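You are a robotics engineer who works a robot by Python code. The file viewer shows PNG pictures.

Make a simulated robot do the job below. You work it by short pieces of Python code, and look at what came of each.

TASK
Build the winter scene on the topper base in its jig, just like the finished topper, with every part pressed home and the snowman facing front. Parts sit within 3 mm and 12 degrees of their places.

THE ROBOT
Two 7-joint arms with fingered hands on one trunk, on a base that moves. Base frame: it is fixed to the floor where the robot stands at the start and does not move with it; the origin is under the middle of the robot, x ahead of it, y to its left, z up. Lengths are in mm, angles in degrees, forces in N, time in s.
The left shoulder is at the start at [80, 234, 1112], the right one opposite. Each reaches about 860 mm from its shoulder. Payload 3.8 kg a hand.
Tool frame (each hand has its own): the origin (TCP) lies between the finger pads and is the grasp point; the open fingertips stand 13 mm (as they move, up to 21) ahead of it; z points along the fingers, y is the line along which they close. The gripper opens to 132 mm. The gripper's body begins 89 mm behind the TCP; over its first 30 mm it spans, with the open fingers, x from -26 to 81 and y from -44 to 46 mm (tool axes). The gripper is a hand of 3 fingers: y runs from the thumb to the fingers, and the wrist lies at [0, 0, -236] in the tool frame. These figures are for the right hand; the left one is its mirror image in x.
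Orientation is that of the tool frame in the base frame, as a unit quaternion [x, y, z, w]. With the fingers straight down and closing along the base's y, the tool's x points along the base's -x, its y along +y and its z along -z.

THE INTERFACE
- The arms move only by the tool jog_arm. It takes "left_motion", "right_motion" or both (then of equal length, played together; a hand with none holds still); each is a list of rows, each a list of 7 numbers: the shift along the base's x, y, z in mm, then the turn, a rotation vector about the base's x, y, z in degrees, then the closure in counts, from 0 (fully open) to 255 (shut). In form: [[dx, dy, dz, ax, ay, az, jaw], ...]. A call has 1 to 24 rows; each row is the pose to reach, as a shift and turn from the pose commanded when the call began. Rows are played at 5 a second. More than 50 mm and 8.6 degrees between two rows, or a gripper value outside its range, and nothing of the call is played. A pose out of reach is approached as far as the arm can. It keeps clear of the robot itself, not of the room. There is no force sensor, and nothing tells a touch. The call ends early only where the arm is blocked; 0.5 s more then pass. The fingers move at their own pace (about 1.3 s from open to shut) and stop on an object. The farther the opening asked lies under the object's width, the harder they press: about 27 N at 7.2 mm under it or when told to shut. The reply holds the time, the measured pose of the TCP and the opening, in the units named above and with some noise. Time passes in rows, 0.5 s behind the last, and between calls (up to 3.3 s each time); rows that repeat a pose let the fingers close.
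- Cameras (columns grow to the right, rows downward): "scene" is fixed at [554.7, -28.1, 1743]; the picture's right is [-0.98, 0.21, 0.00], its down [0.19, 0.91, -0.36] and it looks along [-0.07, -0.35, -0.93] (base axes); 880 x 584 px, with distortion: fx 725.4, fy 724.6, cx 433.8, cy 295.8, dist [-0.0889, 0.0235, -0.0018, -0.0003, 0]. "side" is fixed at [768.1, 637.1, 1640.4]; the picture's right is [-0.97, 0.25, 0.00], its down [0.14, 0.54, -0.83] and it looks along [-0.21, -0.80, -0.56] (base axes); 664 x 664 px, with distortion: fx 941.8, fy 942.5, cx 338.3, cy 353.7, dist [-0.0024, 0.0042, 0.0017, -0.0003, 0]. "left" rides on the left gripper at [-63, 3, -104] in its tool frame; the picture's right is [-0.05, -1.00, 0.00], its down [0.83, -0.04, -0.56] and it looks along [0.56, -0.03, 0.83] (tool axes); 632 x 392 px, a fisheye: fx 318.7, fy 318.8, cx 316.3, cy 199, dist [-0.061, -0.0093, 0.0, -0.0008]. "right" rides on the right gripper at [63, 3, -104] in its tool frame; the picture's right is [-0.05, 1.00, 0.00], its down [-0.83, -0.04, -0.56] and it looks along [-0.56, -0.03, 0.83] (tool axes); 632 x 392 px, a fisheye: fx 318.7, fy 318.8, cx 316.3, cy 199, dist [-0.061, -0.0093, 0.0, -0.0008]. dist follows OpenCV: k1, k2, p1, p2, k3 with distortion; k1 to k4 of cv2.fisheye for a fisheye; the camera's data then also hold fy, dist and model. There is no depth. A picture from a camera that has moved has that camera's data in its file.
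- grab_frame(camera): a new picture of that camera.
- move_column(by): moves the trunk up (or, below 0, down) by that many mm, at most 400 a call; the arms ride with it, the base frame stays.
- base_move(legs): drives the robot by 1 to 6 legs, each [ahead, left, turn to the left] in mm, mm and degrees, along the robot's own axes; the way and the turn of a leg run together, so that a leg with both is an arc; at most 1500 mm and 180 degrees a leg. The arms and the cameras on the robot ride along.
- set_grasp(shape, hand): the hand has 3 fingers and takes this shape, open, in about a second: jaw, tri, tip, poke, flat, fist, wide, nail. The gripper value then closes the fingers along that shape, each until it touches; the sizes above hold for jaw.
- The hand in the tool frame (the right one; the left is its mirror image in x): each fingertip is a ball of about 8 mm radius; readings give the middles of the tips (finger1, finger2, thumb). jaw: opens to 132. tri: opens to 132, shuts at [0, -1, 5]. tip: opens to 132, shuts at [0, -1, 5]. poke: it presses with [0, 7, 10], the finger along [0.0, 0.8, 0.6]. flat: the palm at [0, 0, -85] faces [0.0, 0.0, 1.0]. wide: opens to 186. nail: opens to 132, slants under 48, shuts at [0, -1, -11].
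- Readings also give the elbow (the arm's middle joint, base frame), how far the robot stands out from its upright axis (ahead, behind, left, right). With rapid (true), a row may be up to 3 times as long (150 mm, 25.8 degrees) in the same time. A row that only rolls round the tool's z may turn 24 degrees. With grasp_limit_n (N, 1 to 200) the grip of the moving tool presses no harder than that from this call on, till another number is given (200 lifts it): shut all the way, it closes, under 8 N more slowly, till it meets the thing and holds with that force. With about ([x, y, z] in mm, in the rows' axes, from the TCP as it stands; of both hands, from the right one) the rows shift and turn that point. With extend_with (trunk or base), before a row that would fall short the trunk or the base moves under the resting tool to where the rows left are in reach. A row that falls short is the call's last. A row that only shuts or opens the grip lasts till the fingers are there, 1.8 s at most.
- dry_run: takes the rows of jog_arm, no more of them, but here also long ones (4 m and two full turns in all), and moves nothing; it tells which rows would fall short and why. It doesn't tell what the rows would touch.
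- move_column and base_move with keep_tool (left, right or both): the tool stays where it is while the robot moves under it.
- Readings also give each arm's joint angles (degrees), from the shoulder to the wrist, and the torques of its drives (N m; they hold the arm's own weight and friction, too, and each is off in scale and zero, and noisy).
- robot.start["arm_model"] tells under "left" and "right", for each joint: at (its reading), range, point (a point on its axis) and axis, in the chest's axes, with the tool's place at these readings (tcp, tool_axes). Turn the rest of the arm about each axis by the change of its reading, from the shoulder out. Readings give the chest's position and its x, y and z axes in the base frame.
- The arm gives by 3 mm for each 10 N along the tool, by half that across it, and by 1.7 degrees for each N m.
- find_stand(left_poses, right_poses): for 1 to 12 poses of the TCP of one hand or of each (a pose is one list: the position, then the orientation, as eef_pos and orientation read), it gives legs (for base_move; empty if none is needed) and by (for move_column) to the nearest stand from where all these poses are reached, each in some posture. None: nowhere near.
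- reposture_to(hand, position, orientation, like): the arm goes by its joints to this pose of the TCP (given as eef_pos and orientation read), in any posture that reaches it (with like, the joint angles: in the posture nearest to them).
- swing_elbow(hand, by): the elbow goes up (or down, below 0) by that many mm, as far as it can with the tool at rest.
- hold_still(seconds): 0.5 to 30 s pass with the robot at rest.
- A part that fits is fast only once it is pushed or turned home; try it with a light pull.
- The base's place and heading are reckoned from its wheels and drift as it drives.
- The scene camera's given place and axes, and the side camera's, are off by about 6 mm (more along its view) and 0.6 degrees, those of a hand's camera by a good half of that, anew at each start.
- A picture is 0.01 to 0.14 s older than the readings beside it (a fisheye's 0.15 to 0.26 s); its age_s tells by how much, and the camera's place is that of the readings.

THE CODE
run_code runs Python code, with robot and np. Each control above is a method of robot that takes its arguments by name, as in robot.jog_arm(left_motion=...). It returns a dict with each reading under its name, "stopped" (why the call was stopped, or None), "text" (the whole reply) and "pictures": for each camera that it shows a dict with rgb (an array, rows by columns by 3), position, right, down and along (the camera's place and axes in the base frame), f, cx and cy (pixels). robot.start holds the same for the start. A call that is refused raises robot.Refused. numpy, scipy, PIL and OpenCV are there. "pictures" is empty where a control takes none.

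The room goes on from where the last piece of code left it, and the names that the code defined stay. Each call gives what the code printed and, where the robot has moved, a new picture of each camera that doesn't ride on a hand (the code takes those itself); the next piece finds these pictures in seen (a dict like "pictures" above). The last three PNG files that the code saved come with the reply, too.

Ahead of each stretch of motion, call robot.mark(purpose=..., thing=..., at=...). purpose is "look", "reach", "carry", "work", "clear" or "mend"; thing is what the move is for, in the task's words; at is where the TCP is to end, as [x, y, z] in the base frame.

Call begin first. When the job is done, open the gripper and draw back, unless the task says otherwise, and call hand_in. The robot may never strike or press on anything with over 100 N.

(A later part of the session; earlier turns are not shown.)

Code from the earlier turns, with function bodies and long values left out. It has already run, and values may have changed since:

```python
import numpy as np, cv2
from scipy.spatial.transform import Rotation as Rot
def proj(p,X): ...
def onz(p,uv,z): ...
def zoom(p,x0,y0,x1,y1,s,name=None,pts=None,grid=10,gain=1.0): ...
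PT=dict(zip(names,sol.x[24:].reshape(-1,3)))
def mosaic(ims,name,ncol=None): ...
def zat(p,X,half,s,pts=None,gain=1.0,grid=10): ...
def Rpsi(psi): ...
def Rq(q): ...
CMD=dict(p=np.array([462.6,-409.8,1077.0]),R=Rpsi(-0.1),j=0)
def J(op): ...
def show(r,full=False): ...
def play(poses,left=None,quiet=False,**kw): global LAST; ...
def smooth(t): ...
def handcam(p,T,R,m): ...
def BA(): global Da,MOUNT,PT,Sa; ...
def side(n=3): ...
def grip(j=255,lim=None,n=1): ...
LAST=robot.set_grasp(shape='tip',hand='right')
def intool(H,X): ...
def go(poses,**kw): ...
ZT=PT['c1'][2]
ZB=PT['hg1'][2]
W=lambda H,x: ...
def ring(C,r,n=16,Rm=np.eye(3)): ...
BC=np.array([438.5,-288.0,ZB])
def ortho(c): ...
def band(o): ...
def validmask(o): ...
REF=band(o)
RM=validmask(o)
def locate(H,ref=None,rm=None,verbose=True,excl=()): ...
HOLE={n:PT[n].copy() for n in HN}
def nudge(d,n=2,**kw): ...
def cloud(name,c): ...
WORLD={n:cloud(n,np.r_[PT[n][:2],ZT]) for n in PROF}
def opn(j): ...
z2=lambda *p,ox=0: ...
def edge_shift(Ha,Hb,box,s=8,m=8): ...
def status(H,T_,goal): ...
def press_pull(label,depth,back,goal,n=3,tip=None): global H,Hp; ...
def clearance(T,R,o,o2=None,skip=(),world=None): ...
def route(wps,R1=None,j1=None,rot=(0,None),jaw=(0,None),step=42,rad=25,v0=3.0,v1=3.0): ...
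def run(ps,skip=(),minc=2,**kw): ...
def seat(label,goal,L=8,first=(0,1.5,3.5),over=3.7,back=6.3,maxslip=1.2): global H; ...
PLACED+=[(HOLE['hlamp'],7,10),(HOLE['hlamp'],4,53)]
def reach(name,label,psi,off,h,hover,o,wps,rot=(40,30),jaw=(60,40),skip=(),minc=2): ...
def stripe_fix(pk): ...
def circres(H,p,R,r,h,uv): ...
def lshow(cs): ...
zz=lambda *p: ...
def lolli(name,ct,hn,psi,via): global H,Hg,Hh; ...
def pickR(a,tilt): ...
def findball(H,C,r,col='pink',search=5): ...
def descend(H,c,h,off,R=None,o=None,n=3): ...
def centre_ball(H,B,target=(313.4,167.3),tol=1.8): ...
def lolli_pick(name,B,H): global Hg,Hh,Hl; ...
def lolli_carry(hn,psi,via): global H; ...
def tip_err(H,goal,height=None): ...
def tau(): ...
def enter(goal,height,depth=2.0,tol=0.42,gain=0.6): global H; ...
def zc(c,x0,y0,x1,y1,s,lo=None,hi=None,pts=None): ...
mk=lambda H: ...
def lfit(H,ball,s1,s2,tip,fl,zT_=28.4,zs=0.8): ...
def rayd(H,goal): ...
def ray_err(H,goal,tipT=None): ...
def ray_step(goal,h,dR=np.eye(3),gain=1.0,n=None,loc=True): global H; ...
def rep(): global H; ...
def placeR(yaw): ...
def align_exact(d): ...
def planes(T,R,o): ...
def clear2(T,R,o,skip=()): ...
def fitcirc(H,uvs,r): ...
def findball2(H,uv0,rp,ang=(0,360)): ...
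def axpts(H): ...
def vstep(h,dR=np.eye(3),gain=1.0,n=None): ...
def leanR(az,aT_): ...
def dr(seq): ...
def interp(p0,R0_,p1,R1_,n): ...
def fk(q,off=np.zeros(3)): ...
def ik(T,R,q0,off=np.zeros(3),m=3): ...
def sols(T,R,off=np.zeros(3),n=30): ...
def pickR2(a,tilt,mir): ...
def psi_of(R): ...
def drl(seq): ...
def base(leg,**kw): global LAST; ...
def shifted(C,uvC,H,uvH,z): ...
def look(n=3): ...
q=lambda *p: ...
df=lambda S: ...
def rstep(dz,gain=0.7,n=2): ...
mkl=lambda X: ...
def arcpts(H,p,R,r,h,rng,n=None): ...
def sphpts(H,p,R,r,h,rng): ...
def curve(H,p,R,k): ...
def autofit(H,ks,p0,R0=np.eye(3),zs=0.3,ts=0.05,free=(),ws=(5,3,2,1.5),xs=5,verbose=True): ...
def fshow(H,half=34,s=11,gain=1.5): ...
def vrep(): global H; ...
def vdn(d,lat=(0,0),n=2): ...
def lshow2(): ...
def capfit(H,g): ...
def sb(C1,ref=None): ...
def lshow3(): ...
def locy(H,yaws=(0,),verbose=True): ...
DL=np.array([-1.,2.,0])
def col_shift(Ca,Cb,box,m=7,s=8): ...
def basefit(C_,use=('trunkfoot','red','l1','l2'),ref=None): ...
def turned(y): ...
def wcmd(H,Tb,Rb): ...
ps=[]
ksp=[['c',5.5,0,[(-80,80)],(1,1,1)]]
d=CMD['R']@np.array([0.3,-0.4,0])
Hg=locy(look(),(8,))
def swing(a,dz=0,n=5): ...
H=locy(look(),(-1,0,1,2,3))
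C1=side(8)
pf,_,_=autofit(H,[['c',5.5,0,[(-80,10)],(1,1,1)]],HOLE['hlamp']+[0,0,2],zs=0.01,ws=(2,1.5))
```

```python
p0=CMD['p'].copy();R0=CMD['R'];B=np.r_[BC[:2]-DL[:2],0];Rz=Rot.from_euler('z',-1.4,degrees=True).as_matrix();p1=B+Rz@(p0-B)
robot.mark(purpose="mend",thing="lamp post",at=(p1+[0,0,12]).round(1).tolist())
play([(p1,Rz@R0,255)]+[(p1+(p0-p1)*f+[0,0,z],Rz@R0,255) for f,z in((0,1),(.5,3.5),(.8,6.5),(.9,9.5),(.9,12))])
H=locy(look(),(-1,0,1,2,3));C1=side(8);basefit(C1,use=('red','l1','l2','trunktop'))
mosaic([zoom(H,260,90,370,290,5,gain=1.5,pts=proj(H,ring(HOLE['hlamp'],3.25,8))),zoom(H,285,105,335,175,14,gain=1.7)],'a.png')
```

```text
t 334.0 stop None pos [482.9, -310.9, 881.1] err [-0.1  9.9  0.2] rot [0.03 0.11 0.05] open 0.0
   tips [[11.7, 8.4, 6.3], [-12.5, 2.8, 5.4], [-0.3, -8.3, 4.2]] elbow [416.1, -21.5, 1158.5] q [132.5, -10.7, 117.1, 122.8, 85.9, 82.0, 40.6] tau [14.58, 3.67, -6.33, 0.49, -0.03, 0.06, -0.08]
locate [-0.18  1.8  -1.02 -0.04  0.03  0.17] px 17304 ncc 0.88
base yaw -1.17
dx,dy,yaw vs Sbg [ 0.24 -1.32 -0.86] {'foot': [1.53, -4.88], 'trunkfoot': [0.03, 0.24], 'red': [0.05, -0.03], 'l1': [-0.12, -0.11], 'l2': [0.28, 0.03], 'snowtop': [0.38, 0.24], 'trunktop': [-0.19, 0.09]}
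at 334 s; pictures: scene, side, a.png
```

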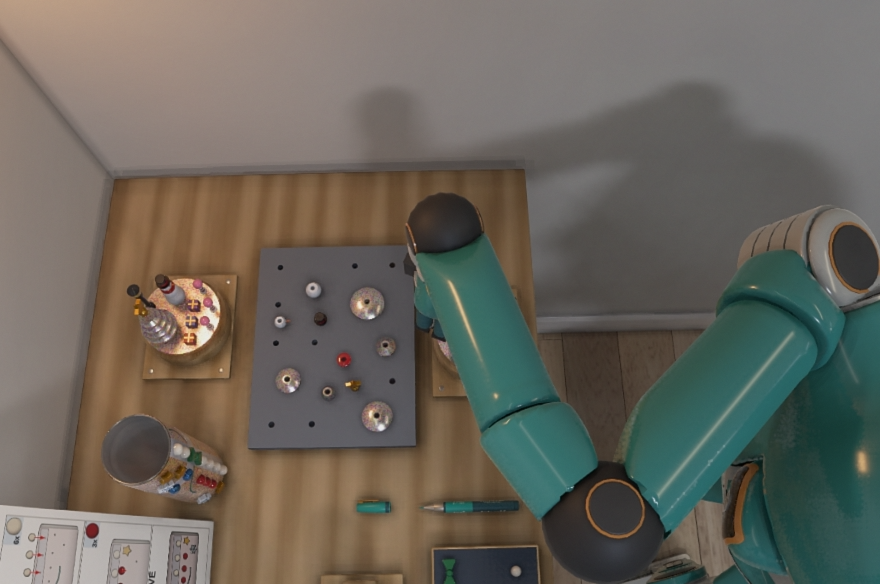

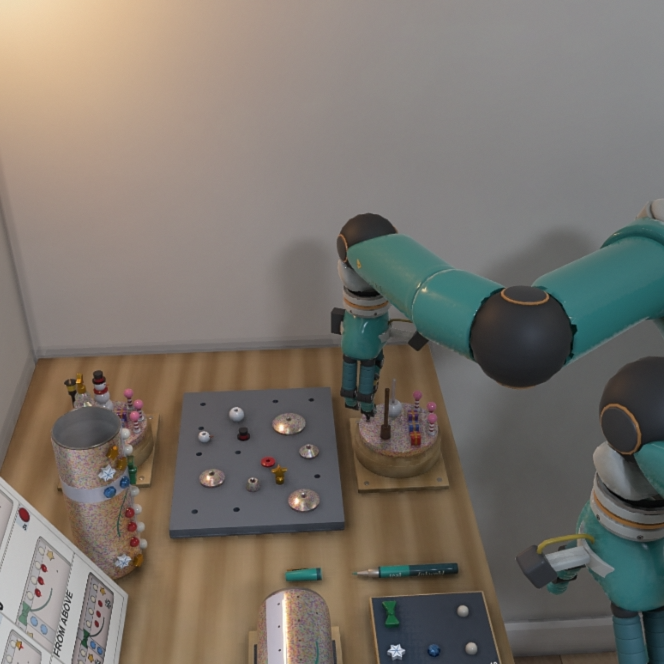

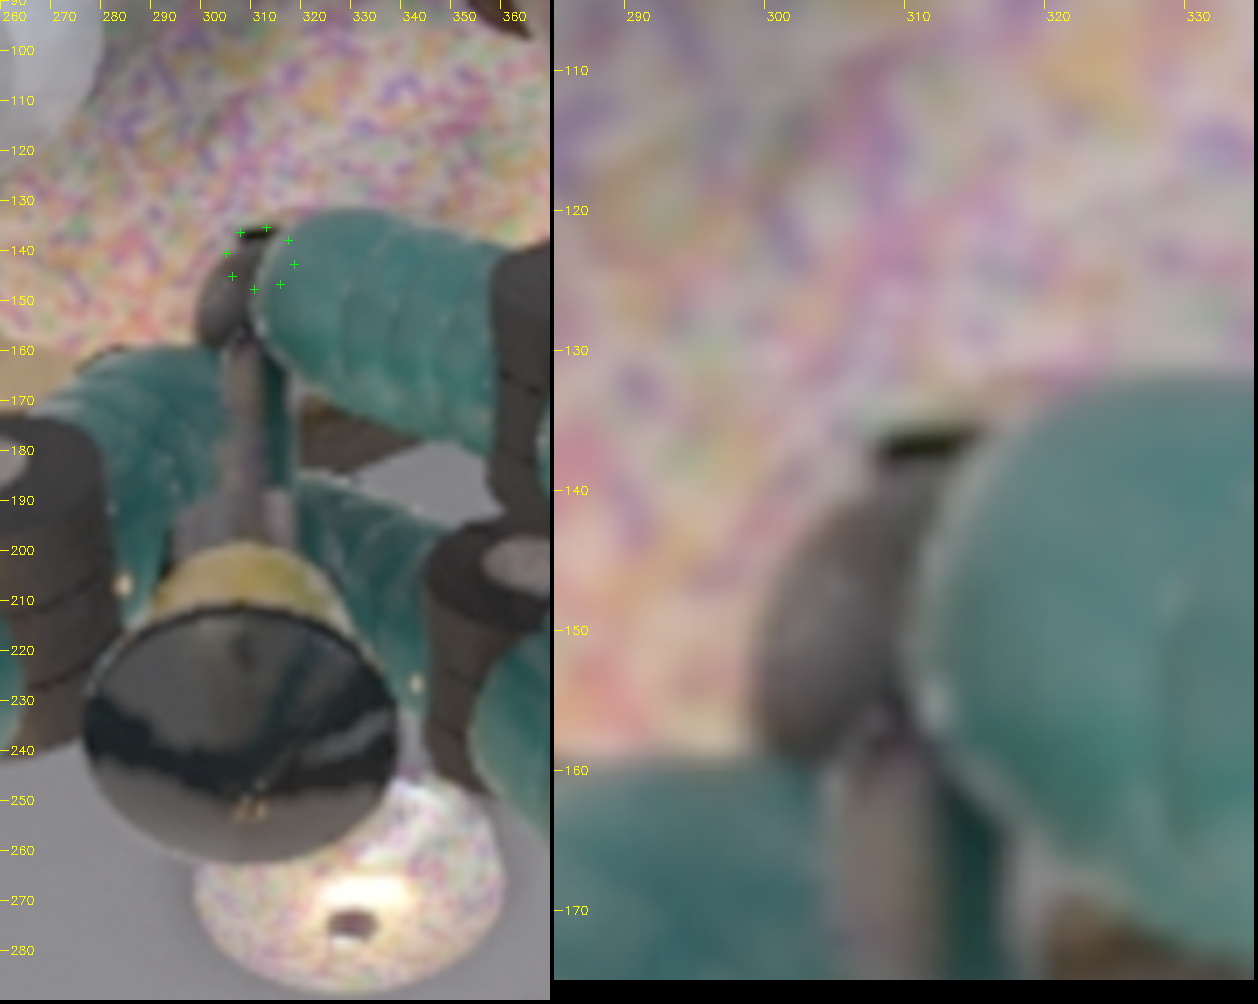

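```python
ksL=[['c',8.21,64.5,[(-180,180)]],['c',5.5,0,[(-85,-5)],(1,1,1)],['c',5.5,53.0,[(-50,50)],(-1,-1,0)]]
X=onz(Hg,np.array([311.5,252.]),ZB+2+64.5)[0];print(X-HOLE['hlamp'])
a0=X-(HOLE['hlamp']+[0,0,2]);R0_=align_exact(-a0/np.linalg.norm(a0)).T
p_,R_,KLL=autofit(Hg,ksL,HOLE['hlamp']+[0,0,2],R0_,zs=0.05,ts=3,free=[(0,'h'),(2,'h')],ws=(3,2,1.5))
b0=W(H,intool(Hg,p_)[0]+[-0.5,0.3,0]);X=onz(H,np.array([308.3,236.5]),b0[2]+64.2)[0];a0=X-b0;R0_=align_exact(-a0/np.linalg.norm(a0)).T
p3,R3,_=autofit(H,KLL,b0,R0_,zs=1.5,ts=5,ws=(3,2,1.5))
tip=p3-8*R3[:,2];print(tip-HOLE['hlamp'],np.degrees(np.arccos(R3[2,2])))
mosaic([zoom(H,260,110,360,280,5.5,gain=1.5,pts=H['_m']),zoom(H,285,115,335,175,14,gain=1.7,pts=proj(H,np.vstack([arcpts(H,p3,R3,2.7,-8,[(-90,90)])[0],arcpts(H,p3,R3,5.5,0,[(-90,0)])[0]])))],'a.png')
```

```text
[-1.0352112   1.94151243 66.48814617]
base [ 477.46 -314.51  850.06] axis [0.01  0.013 1.   ] rms 0.57 [(8.21, np.float64(62.98)), (5.5, 0), (5.5, np.float64(51.89))] tool [ 6.37 -0.26 17.54]
base [ 477.07 -313.52  861.11] axis [-0.066  0.046  0.997] rms 0.59  tool [ 5.3  -0.1  18.89]
[0.09155136 0.43778742 5.06509146] 4.60458529511027
at 334 s; pictures: a.png
```

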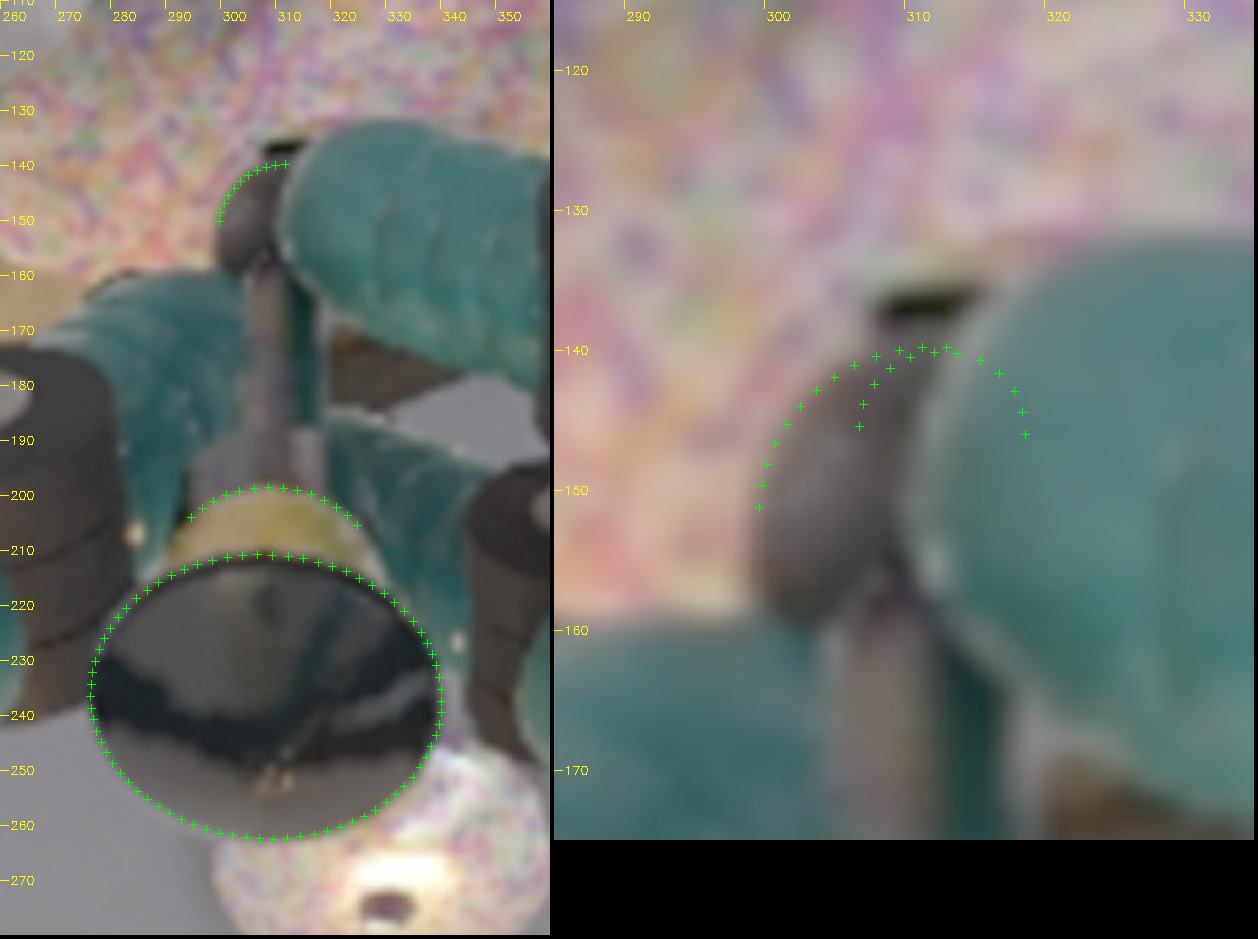

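```python
if 'locate0' not in globals(): locate0=locate
def locy(H,yaws=(0,),verbose=True):
    global BY,DL
    best=None;T0,R0_=H.get('Tr',H['T']),H.get('Rr',H['R']);B=np.r_[BC[:2],0]
    for y in yaws:
        Rz=Rot.from_euler('z',-y,degrees=True).as_matrix();G=dict(H);G['Tr'],G['Rr']=B+Rz@(T0+DL-B),Rz@R0_
        if len(yaws)>1:
            o=ortho(handcam(G,G['Tr'],G['Rr'],MOUNT));m=RM&validmask(o);b=np.clip(band(o),-.08,.08);rf=np.clip(REF,-.08,.08)*m[...,None]
            s=sum(cv2.matchTemplate(np.pad(b[...,k],10).astype(np.float32),rf[...,k].astype(np.float32),cv2.TM_CCORR) for k in range(2)).max()
        else: s=0
        if best is None or s>best[0]:best=(s,y,G)
    c=locate0(best[2],verbose=verbose);c['Tr'],c['Rr']=T0,R0_
    c['yaw']=-np.degrees(Rot.from_matrix(c['R']@R0_.T).as_rotvec()[2])
    if verbose: print('base yaw',round(c['yaw'],2))
    return c
def locate(H,verbose=True): return locy(H,(BY,),verbose)
BY=-1.2;DL=np.array([-1.1,3.3,0])
H=locate(look())
p3,R3,_=autofit(H,KLL,p3,R3,zs=1.0,ts=5,ws=(2,1.5))
goal=HOLE['hlamp'].copy();botT=intool(H,p3)[0];pegT=intool(H,p3-9.2*R3[:,2])[0];Hhov=H;BOX=[(278,200,340,262),(298,140,311,160)]
print(ray_err(H,goal),W(H,pegT)-goal)
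robot.mark(purpose="mend",thing="lamp post",at=(CMD['p']-[0,0,13]).round(1).tolist())
ray_step(goal,2.0,align_exact(-R3[:,2]),n=4)
p4,R4,_=autofit(H,KLL,W(H,botT),H['R']@Hhov['R'].T@R3,zs=0.5,ts=5,ws=(2,1.5))
def pshow(): mosaic([zoom(H,260,110,360,280,5.5,gain=1.5),zoom(H,285,115,335,175,14,gain=1.7,pts=proj(H,np.vstack([ring(goal,3.25,12)])))],'a.png')
pshow()
```

```text
locate [-0.17  0.34 -1.01 -0.03  0.01 -0.03] px 17265 ncc 0.88
base yaw -1.17
base [ 477.08 -313.53  861.1 ] axis [-0.066  0.046  0.997] rms 0.58  tool [ 5.28 -0.11 18.9 ]
[ 1.48847311 -0.6490666   3.86397471] [0.1786016  0.364974   3.86397471]
ray err,h [ 0.82 -0.36  3.04] slip [(0.0, 0.125), (0.0, 0.125)] tau [14.59 -6.02] lag [-0.6  4.4  0.2]
base [ 477.55 -313.89  860.15] axis [ 0.004 -0.     1.   ] rms 0.58  tool [ 5.31 -0.   19.07]
at 335 s; pictures: scene, side, a.png
```

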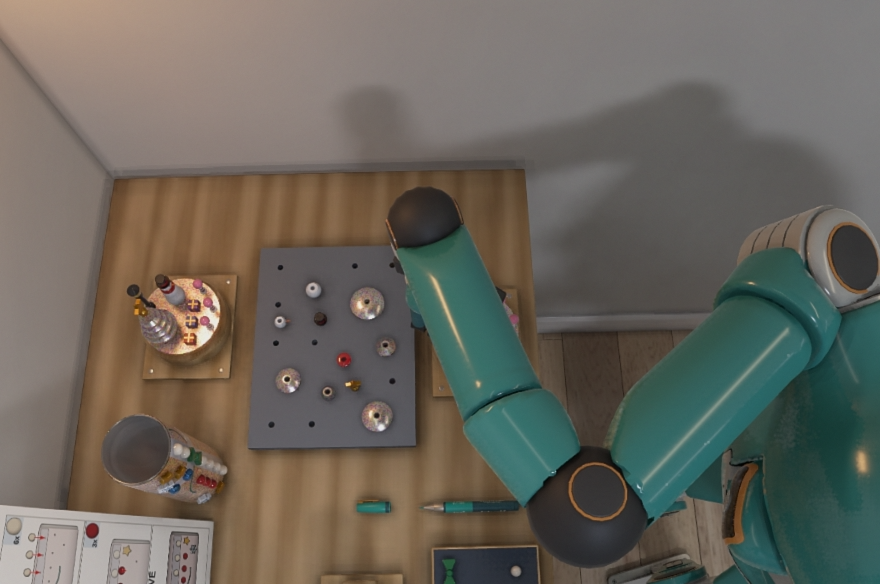

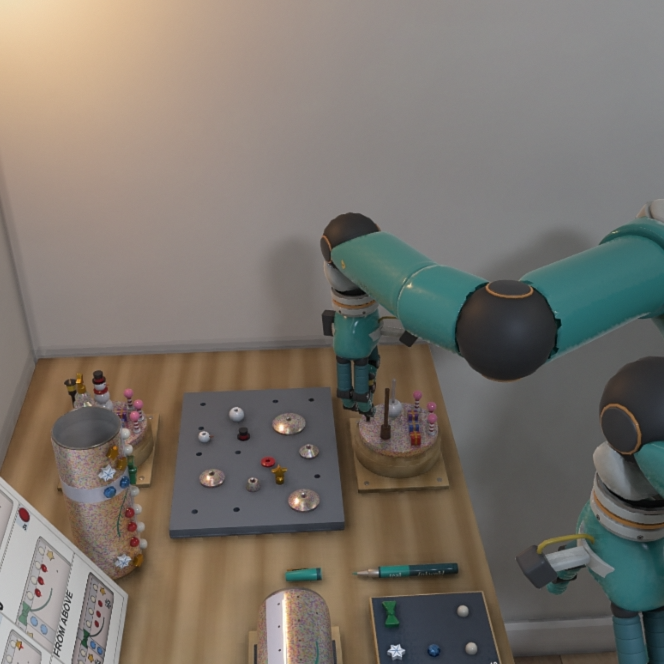

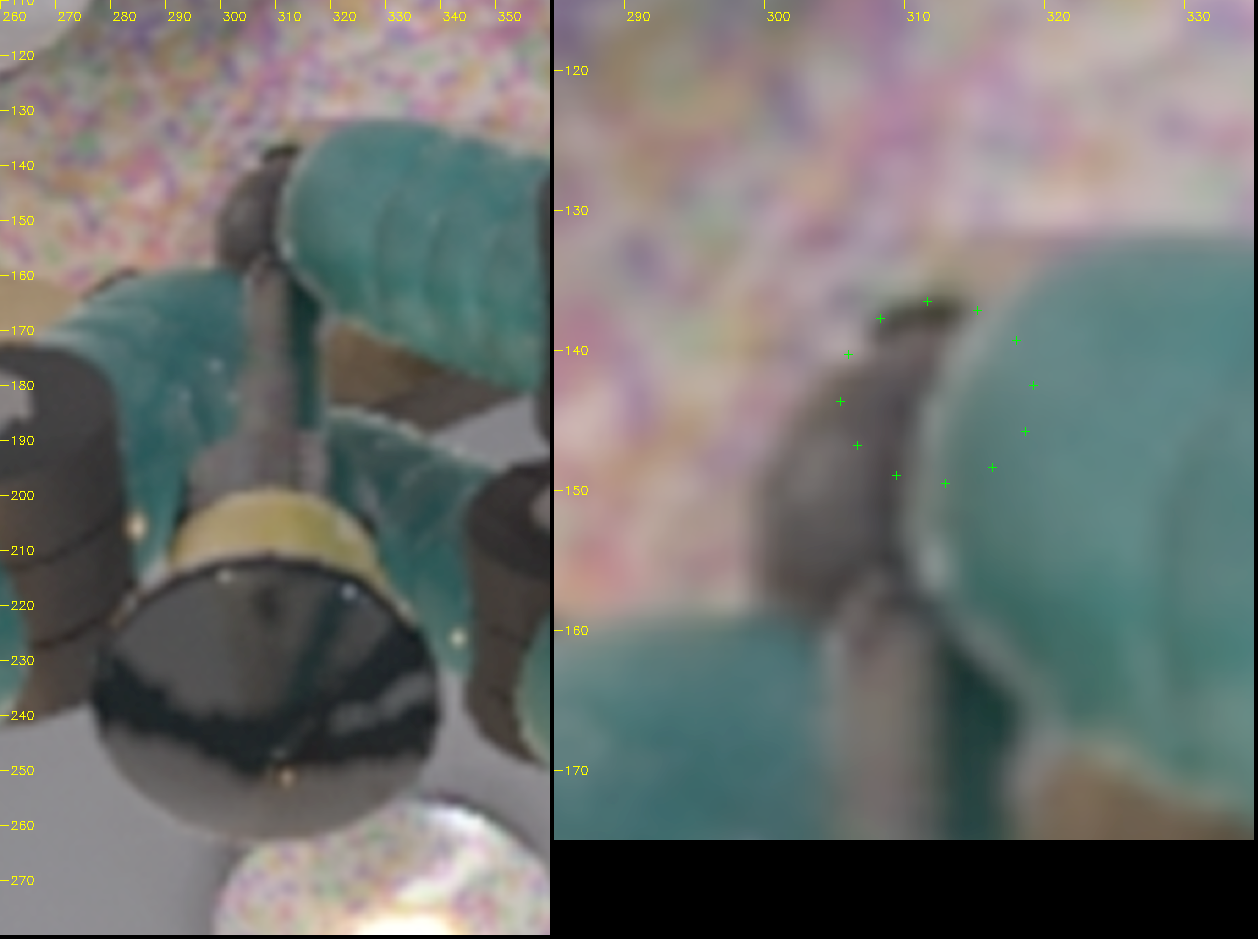

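```python
botT=intool(H,p4)[0]
e,s=vdn(3.0,(-0.1,-0.4))
if s<0.7: e,s=vdn(3.0,(-0.5*e[0],-0.5*e[1]))
pshow()
```

```text
err [ 0.06  0.16 10.1 ] slip [(0.0, 0.125), (0.0, 0.125)] tau [14.95 -6.29] lag [-0.5  4.5  1.2] rawz lag 0.4
err [0.05 0.03 6.19] slip [(0.0, 0.125), (0.0, 0.25)] tau [14.5  -6.07] lag [-0.5  4.4  0.3] rawz lag 0.2
at 336 s; pictures: scene, side, a.png
```

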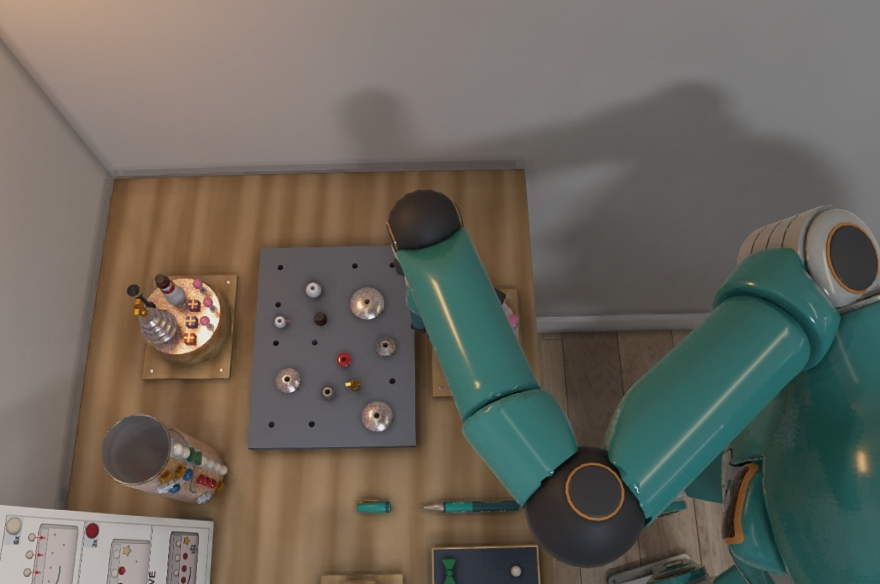

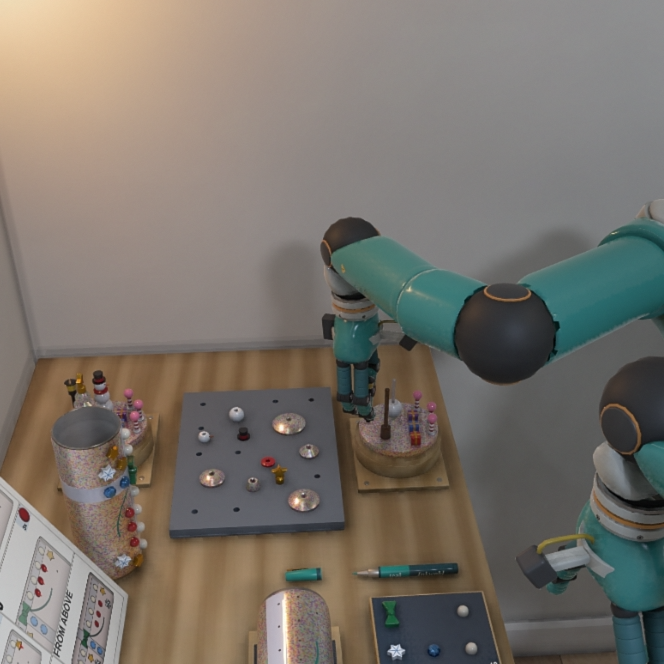

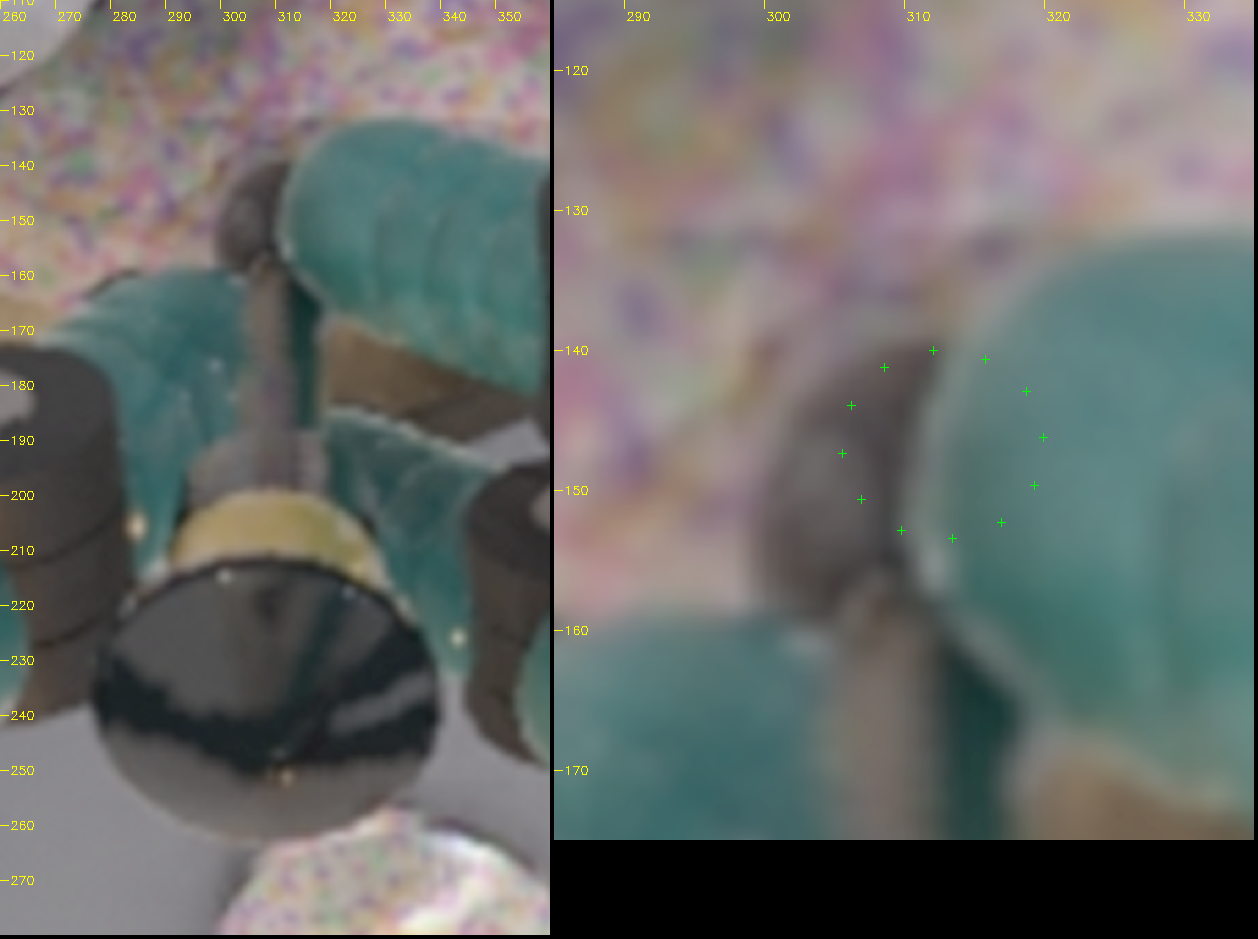

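```python
robot.mark(purpose="work",thing="lamp post",at=(CMD['p']-[0,0,6.2]).round(1).tolist())
nudge([0,0,-10],5,quiet=True);vrep();show(LAST)
def footfit(H):
    pf,_,_=autofit(H,[['c',5.5,0,[(-85,-5)],(1,1,1)]],W(H,botT),zs=0.01,ws=(2,1.5),verbose=False);r=rayd(H,goal);P=pf-goal;P=P-r*P[2];h=-(P[:2]@r[:2])/(r[:2]@r[:2]);print('foot height if centred',round(h,2),'side',(P[:2]+h*r[:2]).round(2))
footfit(H);pshow();Hp=H
```

```text
err [ 0.02  0.14 -0.76] slip [(0.0, 3.125), (0.0, 1.5)] tau [12.01 -3.5 ] lag [-0.5  4.6  3.3] rawz lag 3.7
t 337.7 stop None pos [485.0, -313.6, 865.4] err [1.1 8.8 2.9] rot [-0.11  0.24  0.13] open 0.0
   tips [[11.8, 8.3, 5.0], [-12.3, 1.8, 4.3], [-0.3, -8.3, 4.2]] elbow [427.7, -40.6, 1148.9] q [130.0, -8.2, 118.1, 118.3, 84.1, 83.8, 42.4] tau [12.01, 2.73, -3.5, 1.0, 0.27, -0.12, -0.11]
foot height if centred 0.2 side [0.14 0.18]
at 338 s; pictures: scene, side, a.png
```

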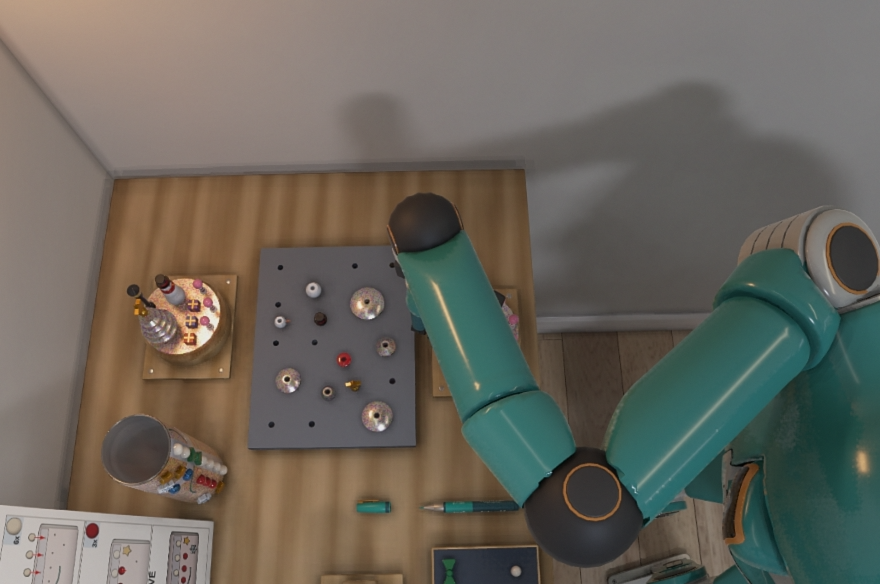

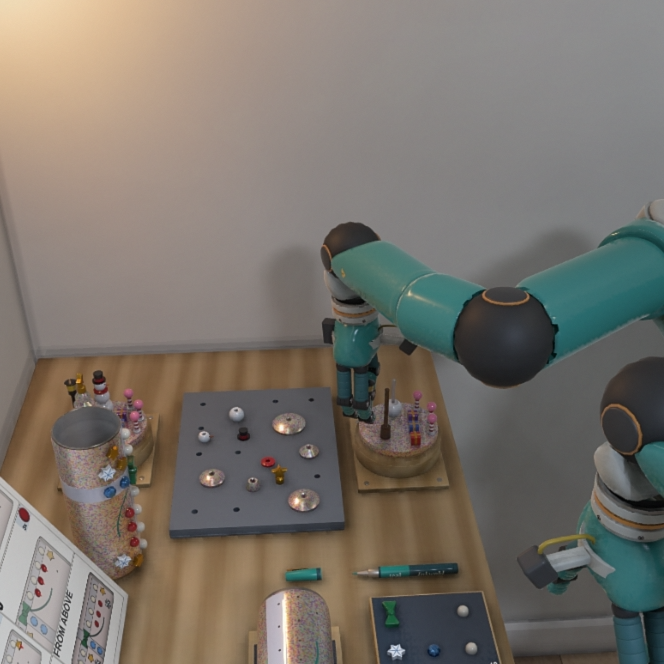

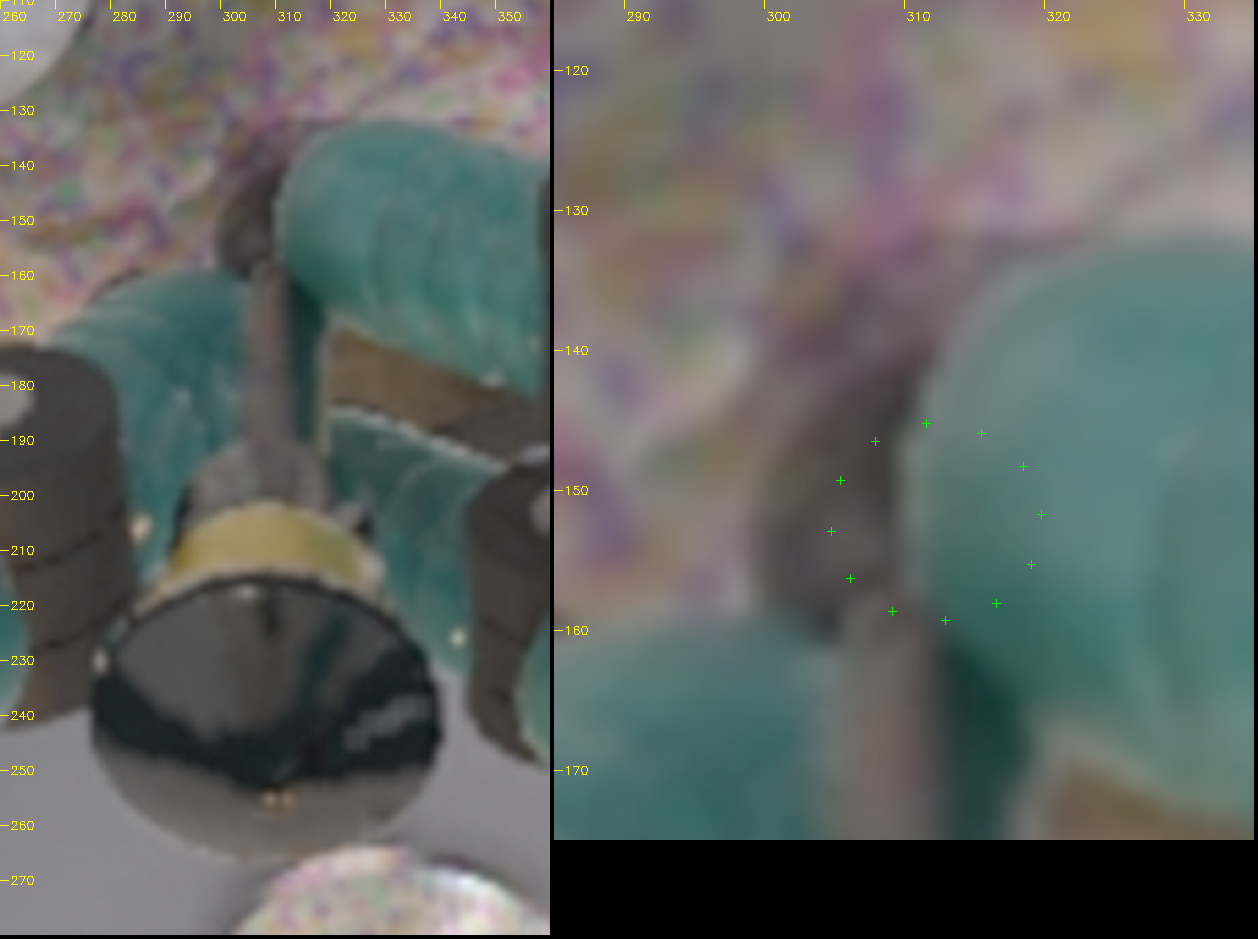

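```python
nudge([0,0,7.0],3,quiet=True);vrep();show(LAST);footfit(H);pshow()
C1=side(8);basefit(C1,use=('red','l1','l2','trunktop'))
```

```text
err [-0.35 -0.25  0.91] slip [(1.25, -1.25), (1.125, 0.75)] tau [15.9  -6.81] lag [-0.8  4.2 -2. ] rawz lag -1.0
t 338.8 stop None pos [484.7, -313.7, 868.1] err [ 0.8  8.7 -1.4] rot [-0.11  0.24  0.13] open 0.0
   tips [[11.6, 8.6, 6.8], [-12.3, 1.8, 4.3], [-0.3, -8.3, 4.2]] elbow [426.9, -35.5, 1150.8] q [130.2, -8.1, 117.7, 118.4, 83.7, 84.0, 42.3] tau [15.9, 2.71, -6.81, 1.19, -0.09, -0.01, -0.11]
foot height if centred 0.45 side [0.15 0.2 ]
dx,dy,yaw vs Sbg [ 0.05 -1.35 -1.35] {'foot': [-0.45, -0.05], 'trunkfoot': [-0.24, -0.01], 'red': [-0.16, 0.06], 'l1': [-0.27, 0.08], 'l2': [0.27, 0.03], 'snowtop': [0.68, -0.32], 'trunktop': [0.16, -0.16]}
at 339 s; pictures: scene, side, a.png
```

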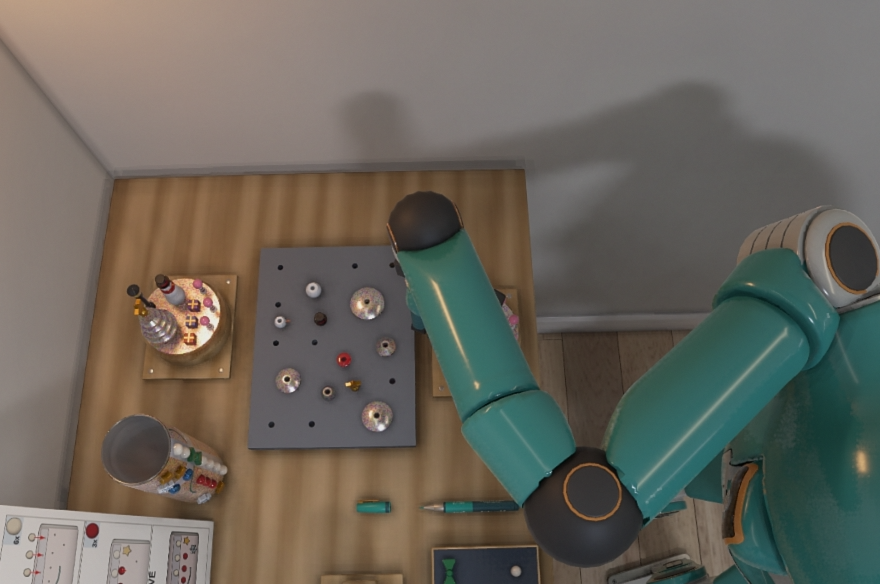

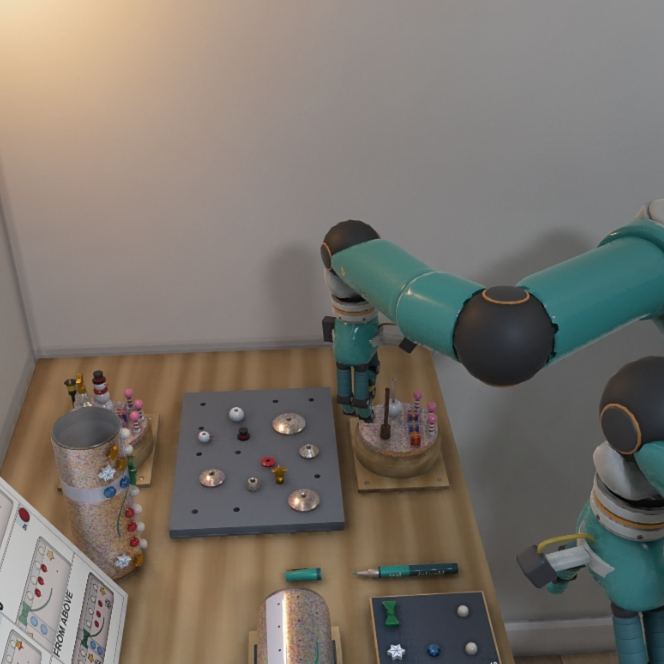

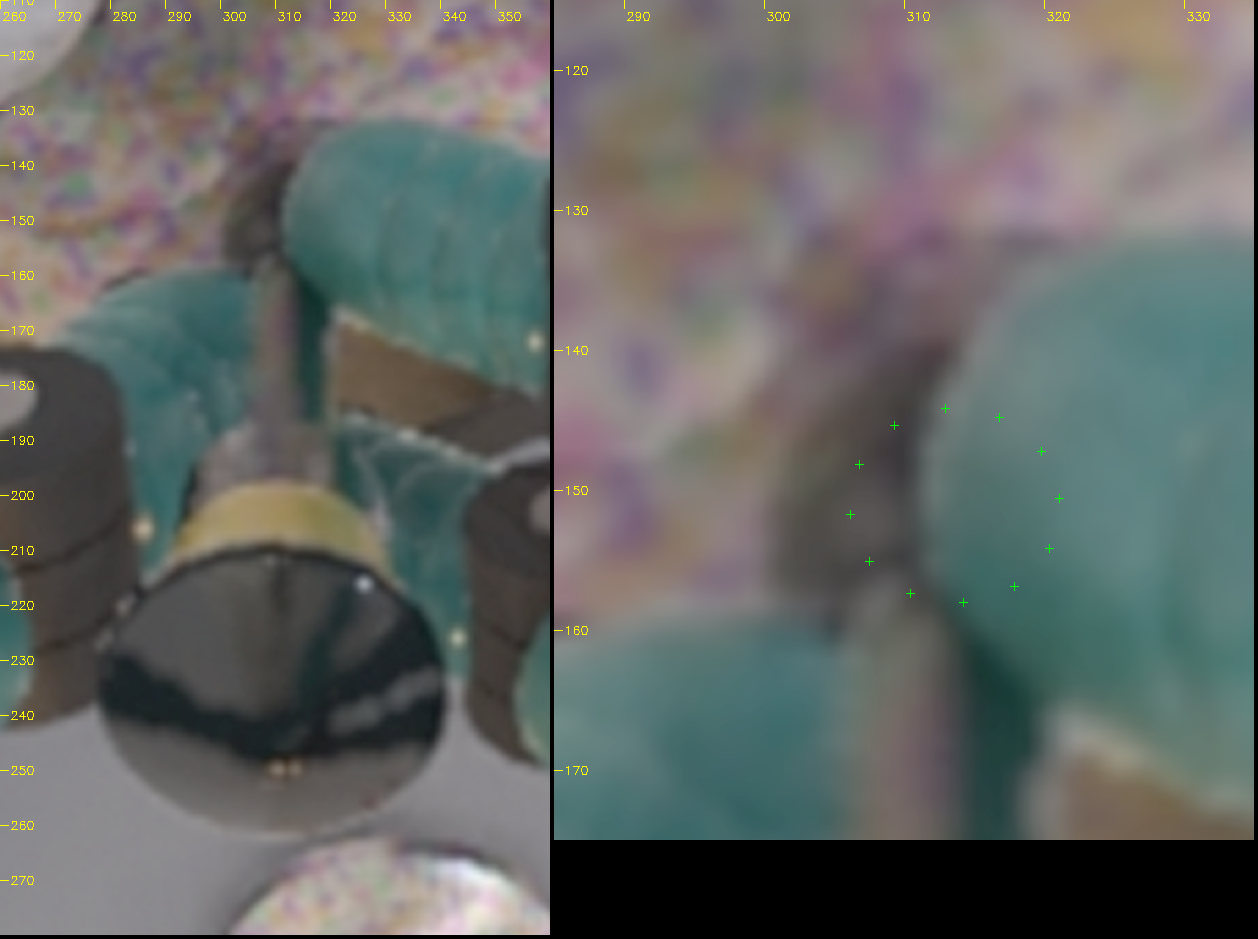

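```python
p0=CMD['p']-[0,0,1.6];R0=CMD['R'];R1=Rpsi(psi_of(R0));rv=Rot.from_matrix(R1@R0.T).as_rotvec()
robot.mark(purpose="clear",thing="lamp post",at=(p0+[0,0,75]).round(1).tolist())
ps=[(p0,R0,255),(p0,R0,J(17))]+[(p0+[0,0,z],Rot.from_rotvec(rv*f).as_matrix()@R0,J(o)) for z,f,o in((3,.15,19),(10,.5,20),(21,.9,24),(34,1,28),(48,1,29),(62,1,29),(74,1,29))]
WORLD['lhead']=cloud('lhead',HOLE['hlamp']+[0,0,46.5]);sh=H['T']-CMD['p'];sh[2]=0
print([clearance(p+sh,R,opn(j)) for p,R,j in ps[1:]])
go(ps)
H=locate(look(5));C1=side(10);basefit(C1)
pf,_,_=autofit(H,[['c',5.5,0,[(-80,80)],(1,1,1)]],HOLE['hlamp'],zs=0.01,ws=(2,1.5));print(pf-HOLE['hlamp'])
tops=[HOLE['hsnow']+[0,0,60.3],HOLE['htree']+[0,0,78.5]]
mosaic([zat(H,tops[0],25,10,pts=ring(tops[0],2.25,8),gain=1.3),zat(H,tops[1],25,10,pts=ring(tops[1],2.85,8),gain=1.3),zoom(C1,345,365,455,495,6,gain=1.3)],'a.png');Hdow=H
```

```text
[(4.4, 'post'), (6.7, 'post'), (7.5, 'post'), (9.3, 'post'), (8.6, 'lhead'), (6.2, 'lhead'), (12.3, 'lhead'), (19.3, 'trunk')]
t 341.9 stop None pos [484.3, -312.5, 943.0] err [0.4 9.9 1.1] rot [-0.2   0.54  0.01] open 27.3
   tips [[12.2, 22.3, 5.3], [-11.0, 22.1, 5.5], [0.0, -23.6, 3.8]] elbow [411.4, -22.3, 1190.9] q [138.8, -9.2, 111.4, 121.0, 76.3, 86.2, 42.4] tau [14.47, 2.62, -6.28, 0.51, -0.06, -0.01, -0.16]
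locate [-0.42  0.3  -0.51 -0.04  0.06  0.54] px 18847 ncc 0.88
base yaw -1.74
dx,dy,yaw vs Sbg [ 0.74 -1.   -1.26] {'foot': [-0.02, 0.06], 'trunkfoot': [0.03, -0.02], 'red': [-0.03, 0.07], 'l1': [0.05, 0.12], 'l2': [-0.06, -0.17], 'snowtop': [0.01, 0.08], 'trunktop': [-0.06, -0.04]}
base [ 477.87 -314.55  848.07] axis [-0.  0.  1.] rms 0.45  tool [ 5.67  0.52 93.63]
[ 3.64968187e-01 -2.33108831e-01 -1.18038132e-05]
at 342 s; pictures: scene, side, a.png
```

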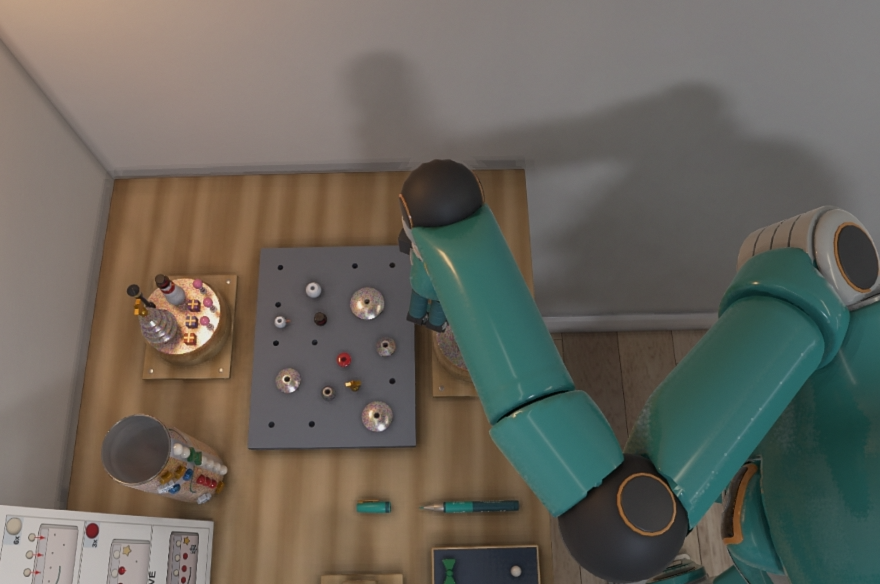

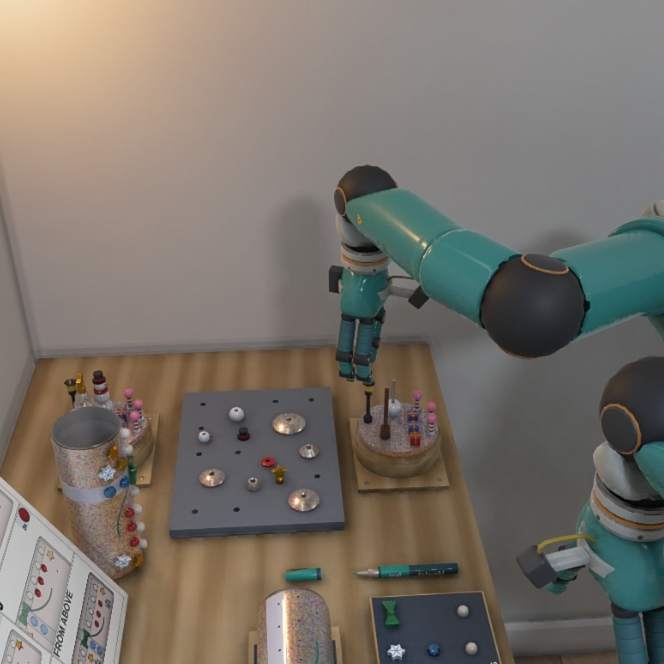

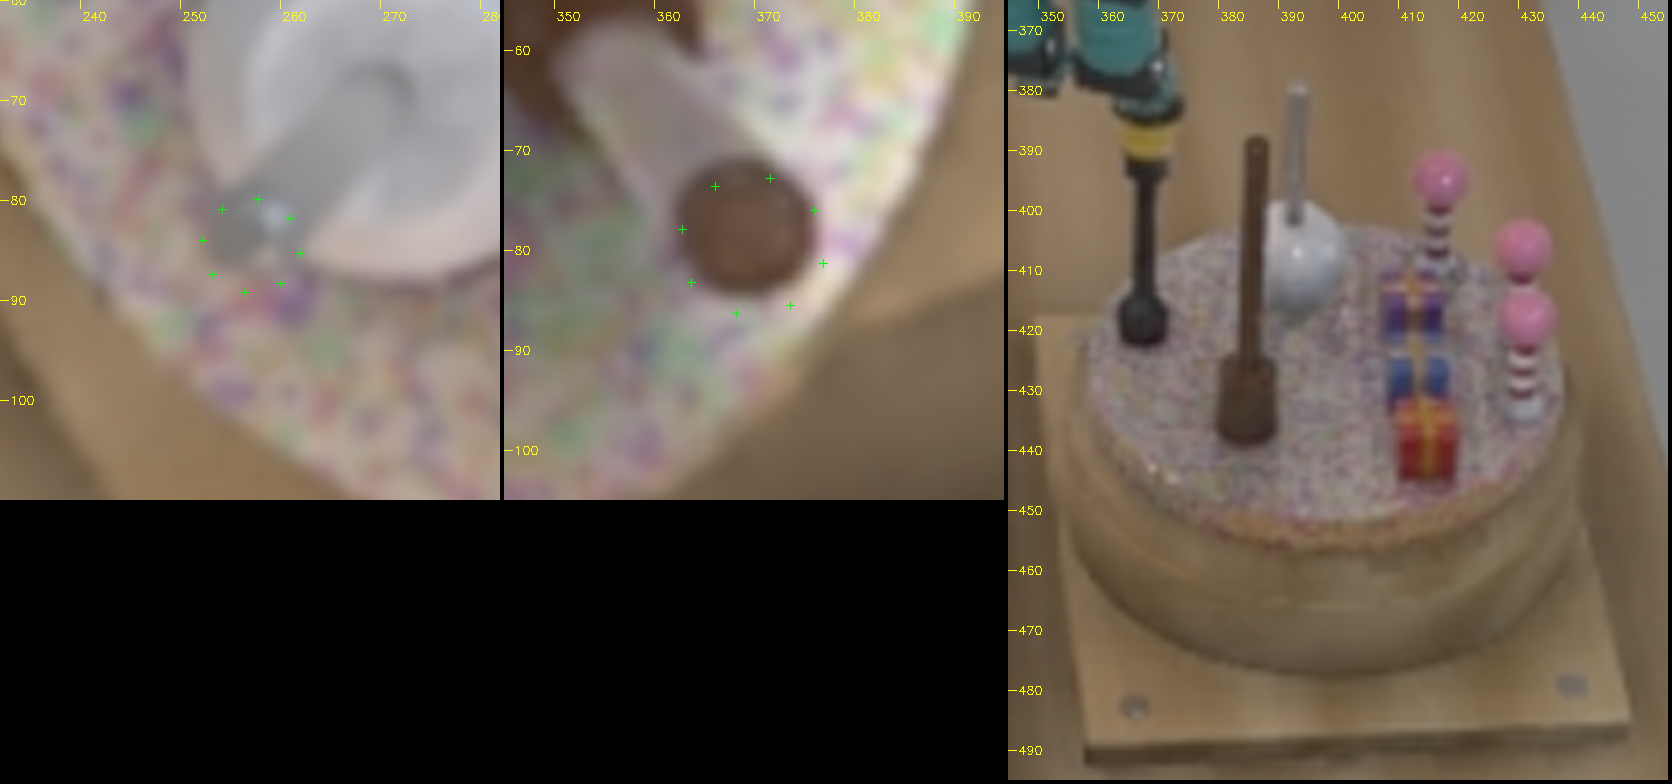

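```python
def check(poses,skip=()):
    best=(99,None);prev=(CMD['p'],CMD['R'],CMD['j'])
    for p,R,j in poses:
        for f in(0.5,1):
            P=prev[0]+(p-prev[0])*f-[0,0,2.5]
            if P[0]<520: P=P+DL*[1,1,0]
            c=clearance(P,R,max(opn(j),8),skip=skip)
            if c[0]<best[0]:best=c
        prev=(p,R,j)
    return best
PLACED.append((HOLE['hlamp'].copy(),9,70));DL=np.array([-1.4,3.4,0]);BY=-1.7
for k,v in dict(mid=(643.6,-406.6),scarf=(619.5,-302.6),head=(694,-370.5),hat=(641,-366),T1=(575.4,-374.5),T2=(590,-219.3),T3=(695.4,-289.5),T4=(562,-309),T5=(646.5,-262.7)).items(): PT[k]=np.r_[v,PT[k][2]]
H=reach('mid',"snowman's middle ball",-78,[0,2.3],17,24,29,[np.array([60,-30,4.])],rot=(20,30),jaw=(0,40))
X=np.r_[PT['mid'][:2],ZT]
ksM=[['s',10.5,8.5,[(-180,180)],(-1,-1,-1)],['c',2.6,17,[(-180,180)],(1,1,1)]]
pm,_,KM=autofit(H,ksM,X,zs=0.05,free=[(0,'r'),(1,'r'),(1,'h')],ws=(6,4,2.5,1.5))
mosaic(fshow(H,36,11),'a.png')
```

```text
clear (16.4, 'mid') rows 11
t 344.5 stop None pos [643.2, -397.5, 855.6] err [ 1.8  9.6 -0. ] rot [ 0.14  0.18 -0.07] open 27.3
   tips [[12.2, 22.3, 5.3], [-11.0, 22.1, 5.5], [0.0, -23.6, 3.8]] elbow [472.4, -151.6, 1121.5] q [118.7, 11.3, 112.5, 75.5, 86.1, 84.4, 107.3] tau [17.73, 3.99, -5.78, 0.46, 0.18, -0.07, -0.1]
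base [ 645.25 -406.6   814.6 ] axis [-0. -0.  1.] rms 0.51 [(np.float64(10.51), 8.5), (np.float64(3.12), np.float64(16.1))] tool [-0.63  3.83 41.78]
at 345 s; pictures: scene, side, a.png
```

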